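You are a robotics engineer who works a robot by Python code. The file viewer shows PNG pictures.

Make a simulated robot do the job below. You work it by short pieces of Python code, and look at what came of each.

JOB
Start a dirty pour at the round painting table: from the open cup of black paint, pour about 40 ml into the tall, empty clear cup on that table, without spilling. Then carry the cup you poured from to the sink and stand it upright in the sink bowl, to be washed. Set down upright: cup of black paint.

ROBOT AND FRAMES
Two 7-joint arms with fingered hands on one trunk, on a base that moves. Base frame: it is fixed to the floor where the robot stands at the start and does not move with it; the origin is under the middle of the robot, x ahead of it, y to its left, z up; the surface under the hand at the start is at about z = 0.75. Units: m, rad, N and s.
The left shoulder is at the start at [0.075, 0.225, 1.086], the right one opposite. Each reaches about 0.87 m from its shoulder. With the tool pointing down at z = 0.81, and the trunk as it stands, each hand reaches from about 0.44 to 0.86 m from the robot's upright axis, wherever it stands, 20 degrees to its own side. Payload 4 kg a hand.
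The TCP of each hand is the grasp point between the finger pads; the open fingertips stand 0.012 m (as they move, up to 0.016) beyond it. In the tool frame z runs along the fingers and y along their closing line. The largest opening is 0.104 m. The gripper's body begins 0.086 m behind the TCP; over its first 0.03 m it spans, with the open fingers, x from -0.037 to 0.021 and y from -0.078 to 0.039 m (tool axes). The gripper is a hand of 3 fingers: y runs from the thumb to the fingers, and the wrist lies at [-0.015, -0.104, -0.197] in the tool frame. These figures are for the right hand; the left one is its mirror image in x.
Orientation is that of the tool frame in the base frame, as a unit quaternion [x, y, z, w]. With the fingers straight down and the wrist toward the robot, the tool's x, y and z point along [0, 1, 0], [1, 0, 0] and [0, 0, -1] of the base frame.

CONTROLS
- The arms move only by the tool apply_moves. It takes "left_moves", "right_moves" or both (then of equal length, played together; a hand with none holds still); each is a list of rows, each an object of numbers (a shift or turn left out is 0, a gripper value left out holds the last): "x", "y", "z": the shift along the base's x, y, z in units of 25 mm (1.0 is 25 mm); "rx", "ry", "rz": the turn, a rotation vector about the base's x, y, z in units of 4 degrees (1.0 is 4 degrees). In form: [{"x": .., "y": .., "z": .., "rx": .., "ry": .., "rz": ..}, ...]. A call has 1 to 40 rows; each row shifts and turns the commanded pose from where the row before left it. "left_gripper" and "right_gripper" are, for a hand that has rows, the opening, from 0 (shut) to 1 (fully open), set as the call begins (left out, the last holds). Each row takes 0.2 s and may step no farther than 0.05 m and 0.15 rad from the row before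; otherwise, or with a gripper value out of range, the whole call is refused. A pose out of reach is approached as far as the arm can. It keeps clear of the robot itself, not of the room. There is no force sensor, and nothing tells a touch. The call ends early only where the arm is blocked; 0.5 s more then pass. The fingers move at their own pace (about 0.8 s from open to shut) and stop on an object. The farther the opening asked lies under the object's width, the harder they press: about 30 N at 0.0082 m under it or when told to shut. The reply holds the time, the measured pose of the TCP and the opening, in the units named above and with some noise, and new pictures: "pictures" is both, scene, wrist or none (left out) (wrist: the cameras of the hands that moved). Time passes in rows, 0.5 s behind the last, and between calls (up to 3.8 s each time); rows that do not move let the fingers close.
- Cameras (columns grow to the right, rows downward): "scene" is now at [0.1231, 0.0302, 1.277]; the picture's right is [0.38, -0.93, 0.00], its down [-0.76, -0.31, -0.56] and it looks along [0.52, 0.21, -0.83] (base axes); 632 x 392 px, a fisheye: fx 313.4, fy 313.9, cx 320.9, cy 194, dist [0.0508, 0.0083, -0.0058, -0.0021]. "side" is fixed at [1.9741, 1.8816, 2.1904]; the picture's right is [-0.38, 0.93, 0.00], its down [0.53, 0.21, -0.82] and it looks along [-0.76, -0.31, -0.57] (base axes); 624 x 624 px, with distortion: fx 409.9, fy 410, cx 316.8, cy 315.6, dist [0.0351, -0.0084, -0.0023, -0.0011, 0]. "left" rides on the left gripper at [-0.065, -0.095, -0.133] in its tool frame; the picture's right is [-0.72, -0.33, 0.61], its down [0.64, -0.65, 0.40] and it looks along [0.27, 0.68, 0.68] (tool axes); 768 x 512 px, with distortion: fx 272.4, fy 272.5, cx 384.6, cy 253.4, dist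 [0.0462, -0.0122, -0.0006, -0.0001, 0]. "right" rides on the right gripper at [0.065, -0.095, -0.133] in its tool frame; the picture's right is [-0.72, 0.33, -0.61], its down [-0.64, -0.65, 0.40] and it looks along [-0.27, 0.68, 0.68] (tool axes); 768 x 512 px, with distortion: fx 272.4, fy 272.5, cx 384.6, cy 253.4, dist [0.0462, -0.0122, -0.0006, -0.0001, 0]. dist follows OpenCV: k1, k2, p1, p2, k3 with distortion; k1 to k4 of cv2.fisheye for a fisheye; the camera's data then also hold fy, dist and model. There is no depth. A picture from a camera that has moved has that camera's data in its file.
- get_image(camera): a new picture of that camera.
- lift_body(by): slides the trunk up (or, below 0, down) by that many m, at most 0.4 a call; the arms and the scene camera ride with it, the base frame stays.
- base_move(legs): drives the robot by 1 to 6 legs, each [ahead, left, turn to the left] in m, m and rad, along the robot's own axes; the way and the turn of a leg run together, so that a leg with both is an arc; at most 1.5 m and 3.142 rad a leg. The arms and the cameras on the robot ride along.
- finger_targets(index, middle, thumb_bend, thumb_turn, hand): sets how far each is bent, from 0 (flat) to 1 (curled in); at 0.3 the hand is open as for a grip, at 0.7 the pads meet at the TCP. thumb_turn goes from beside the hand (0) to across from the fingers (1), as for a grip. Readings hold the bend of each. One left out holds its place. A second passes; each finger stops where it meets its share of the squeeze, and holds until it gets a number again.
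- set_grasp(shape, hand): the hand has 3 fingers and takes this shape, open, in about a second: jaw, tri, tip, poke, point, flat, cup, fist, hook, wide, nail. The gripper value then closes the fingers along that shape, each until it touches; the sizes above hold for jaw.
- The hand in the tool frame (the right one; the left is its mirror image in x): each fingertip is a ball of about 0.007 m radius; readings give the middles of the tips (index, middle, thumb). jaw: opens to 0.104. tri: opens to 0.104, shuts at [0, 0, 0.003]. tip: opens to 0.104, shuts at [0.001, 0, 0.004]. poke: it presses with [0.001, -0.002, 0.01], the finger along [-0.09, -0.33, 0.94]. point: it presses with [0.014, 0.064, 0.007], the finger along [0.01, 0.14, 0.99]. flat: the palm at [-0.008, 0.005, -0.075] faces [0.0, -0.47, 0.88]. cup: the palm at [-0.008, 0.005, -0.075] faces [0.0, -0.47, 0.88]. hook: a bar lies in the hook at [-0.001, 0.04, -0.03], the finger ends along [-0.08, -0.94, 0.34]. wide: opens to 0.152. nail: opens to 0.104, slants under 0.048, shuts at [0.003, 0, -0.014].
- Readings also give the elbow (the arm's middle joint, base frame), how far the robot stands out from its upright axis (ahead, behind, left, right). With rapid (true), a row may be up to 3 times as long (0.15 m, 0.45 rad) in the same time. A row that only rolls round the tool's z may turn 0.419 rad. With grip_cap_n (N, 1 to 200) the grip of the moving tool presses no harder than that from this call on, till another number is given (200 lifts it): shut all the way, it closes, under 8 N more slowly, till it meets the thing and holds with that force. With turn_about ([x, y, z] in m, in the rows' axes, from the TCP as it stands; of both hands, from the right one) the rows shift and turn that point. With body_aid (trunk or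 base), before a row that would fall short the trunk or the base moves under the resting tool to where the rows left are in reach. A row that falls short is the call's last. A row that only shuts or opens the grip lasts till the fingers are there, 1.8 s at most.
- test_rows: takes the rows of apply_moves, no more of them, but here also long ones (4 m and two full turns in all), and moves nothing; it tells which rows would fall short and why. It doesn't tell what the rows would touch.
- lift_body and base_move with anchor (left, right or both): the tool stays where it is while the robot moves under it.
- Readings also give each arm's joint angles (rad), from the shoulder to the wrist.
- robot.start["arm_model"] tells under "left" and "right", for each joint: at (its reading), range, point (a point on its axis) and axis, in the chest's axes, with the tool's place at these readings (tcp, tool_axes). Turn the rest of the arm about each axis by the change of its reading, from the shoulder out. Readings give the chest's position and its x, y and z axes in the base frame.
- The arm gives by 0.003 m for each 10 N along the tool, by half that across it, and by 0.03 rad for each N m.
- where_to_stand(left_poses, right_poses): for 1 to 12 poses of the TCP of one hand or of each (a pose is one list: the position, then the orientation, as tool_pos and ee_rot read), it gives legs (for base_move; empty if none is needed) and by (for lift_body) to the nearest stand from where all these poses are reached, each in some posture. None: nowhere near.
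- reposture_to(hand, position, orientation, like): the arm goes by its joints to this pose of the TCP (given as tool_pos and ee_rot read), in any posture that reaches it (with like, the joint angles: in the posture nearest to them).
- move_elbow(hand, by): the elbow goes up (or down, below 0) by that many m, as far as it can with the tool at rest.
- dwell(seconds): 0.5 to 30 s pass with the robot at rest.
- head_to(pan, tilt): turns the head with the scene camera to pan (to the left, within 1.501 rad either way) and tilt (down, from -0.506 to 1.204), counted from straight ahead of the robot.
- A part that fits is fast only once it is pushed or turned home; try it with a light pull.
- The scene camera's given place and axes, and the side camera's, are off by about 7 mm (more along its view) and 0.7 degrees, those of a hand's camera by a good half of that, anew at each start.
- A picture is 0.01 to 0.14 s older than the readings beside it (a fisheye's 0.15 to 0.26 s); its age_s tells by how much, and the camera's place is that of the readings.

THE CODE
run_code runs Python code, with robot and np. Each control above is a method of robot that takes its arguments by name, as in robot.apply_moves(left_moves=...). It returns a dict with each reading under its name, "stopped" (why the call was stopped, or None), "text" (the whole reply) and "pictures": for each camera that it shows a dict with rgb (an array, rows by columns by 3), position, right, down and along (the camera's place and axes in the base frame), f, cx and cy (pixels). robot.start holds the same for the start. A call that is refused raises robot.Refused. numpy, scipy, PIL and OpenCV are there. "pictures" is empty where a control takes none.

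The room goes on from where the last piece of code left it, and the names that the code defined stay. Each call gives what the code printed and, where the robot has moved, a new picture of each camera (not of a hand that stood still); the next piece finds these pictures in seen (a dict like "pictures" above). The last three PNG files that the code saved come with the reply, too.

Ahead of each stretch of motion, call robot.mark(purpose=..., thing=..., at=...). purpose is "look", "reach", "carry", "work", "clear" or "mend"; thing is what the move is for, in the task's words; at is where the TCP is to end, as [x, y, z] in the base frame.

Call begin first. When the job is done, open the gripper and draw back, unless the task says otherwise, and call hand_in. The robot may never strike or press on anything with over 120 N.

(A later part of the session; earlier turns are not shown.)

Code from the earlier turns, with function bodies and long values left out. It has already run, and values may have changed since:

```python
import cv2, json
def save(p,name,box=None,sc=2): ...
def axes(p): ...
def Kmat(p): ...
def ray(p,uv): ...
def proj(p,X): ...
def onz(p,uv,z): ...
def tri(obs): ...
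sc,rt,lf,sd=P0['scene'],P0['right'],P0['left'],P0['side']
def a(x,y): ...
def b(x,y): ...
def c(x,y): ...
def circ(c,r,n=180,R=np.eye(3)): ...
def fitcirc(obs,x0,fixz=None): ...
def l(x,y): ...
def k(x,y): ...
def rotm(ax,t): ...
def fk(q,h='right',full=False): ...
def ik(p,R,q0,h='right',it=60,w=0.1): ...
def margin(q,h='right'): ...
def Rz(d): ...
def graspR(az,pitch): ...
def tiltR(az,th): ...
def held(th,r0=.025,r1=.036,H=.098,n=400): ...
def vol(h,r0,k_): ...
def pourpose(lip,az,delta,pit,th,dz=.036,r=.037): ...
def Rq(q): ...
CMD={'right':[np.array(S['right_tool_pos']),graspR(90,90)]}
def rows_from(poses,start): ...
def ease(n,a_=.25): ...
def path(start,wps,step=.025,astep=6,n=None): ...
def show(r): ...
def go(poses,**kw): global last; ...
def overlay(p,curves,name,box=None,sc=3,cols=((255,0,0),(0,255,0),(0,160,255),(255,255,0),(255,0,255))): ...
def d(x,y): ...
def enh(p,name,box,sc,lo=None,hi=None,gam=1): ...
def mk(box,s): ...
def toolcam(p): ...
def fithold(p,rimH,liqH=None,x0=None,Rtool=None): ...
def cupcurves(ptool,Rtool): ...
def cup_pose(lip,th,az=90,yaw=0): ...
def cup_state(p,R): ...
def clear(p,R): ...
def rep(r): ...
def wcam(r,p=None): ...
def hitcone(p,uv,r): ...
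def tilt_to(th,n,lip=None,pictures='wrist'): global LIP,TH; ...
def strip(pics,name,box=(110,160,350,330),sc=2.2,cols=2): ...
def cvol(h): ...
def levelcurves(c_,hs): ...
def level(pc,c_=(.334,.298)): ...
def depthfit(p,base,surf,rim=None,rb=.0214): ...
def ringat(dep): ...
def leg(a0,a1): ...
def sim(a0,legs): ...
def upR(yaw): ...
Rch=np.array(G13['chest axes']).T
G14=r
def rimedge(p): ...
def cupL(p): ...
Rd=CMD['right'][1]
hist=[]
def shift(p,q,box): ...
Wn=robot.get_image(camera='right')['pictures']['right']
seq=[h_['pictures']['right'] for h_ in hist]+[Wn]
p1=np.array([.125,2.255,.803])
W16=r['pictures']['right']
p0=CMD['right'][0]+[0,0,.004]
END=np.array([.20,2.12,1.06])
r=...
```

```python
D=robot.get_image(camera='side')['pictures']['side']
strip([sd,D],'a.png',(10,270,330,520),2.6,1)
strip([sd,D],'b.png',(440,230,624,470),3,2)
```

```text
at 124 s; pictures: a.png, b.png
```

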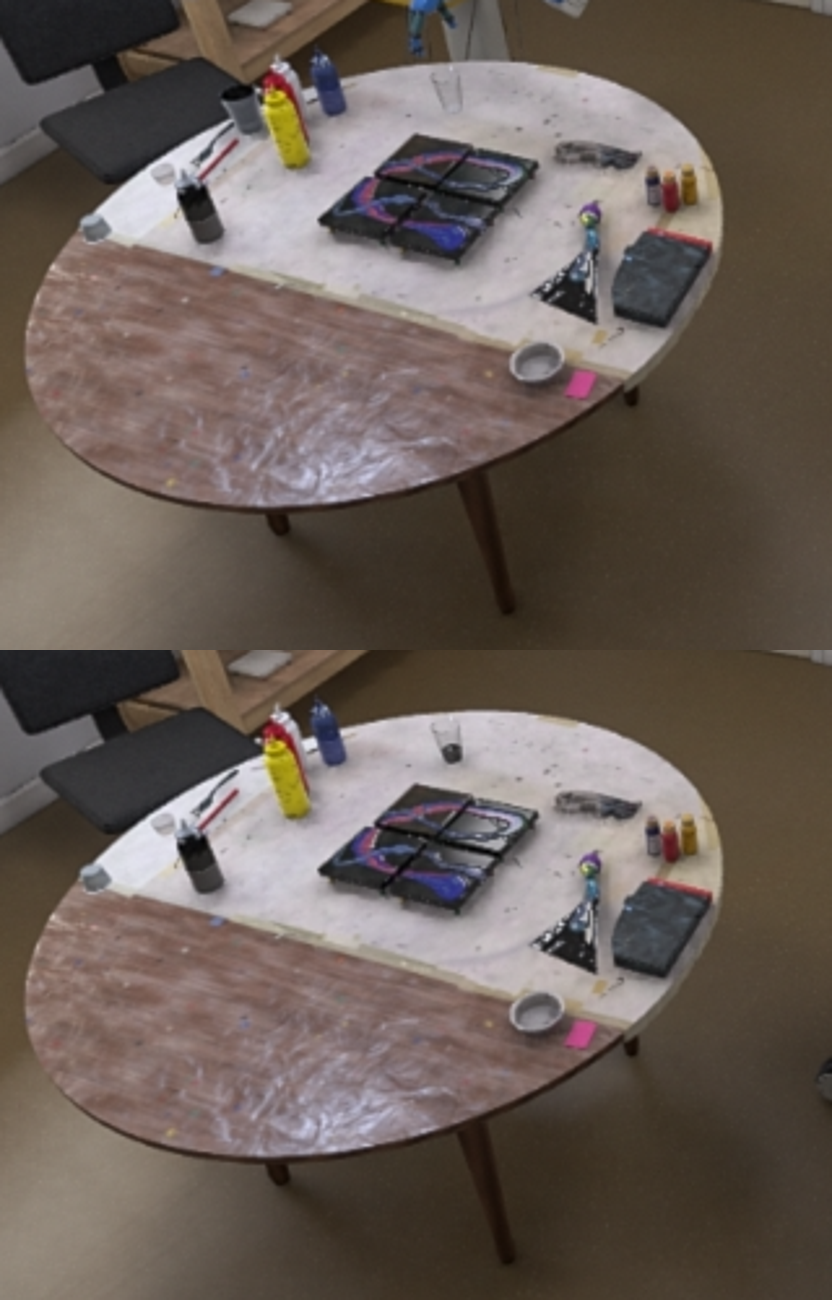

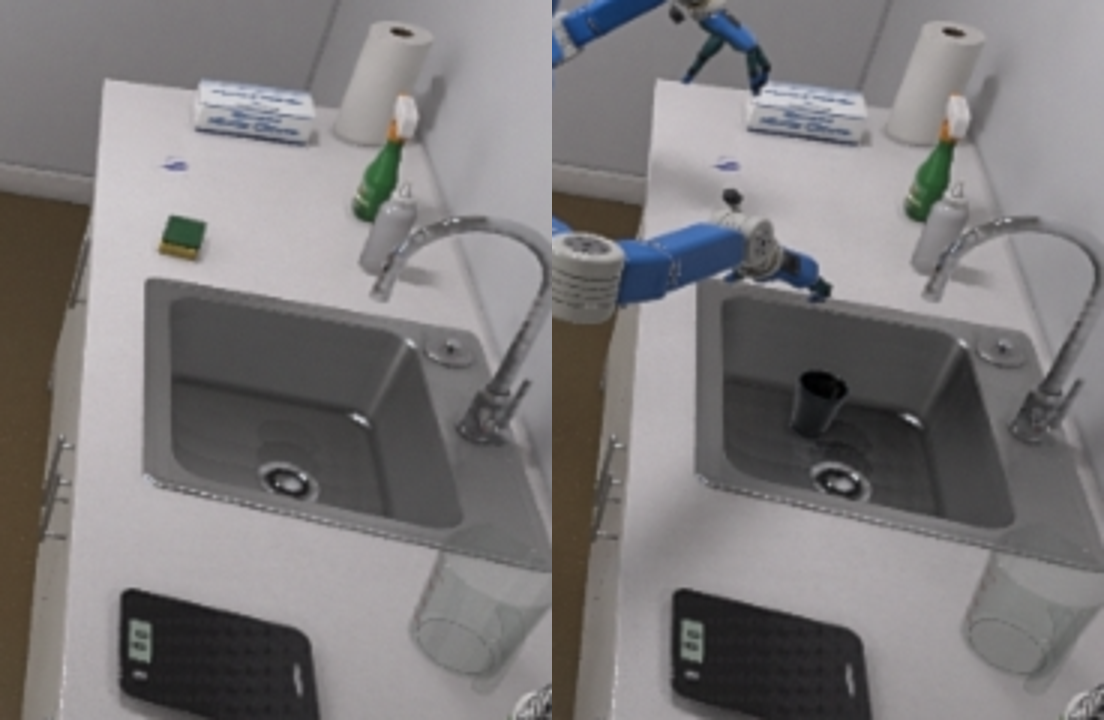

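Request:
hand_in()

```text
Handed in.
```

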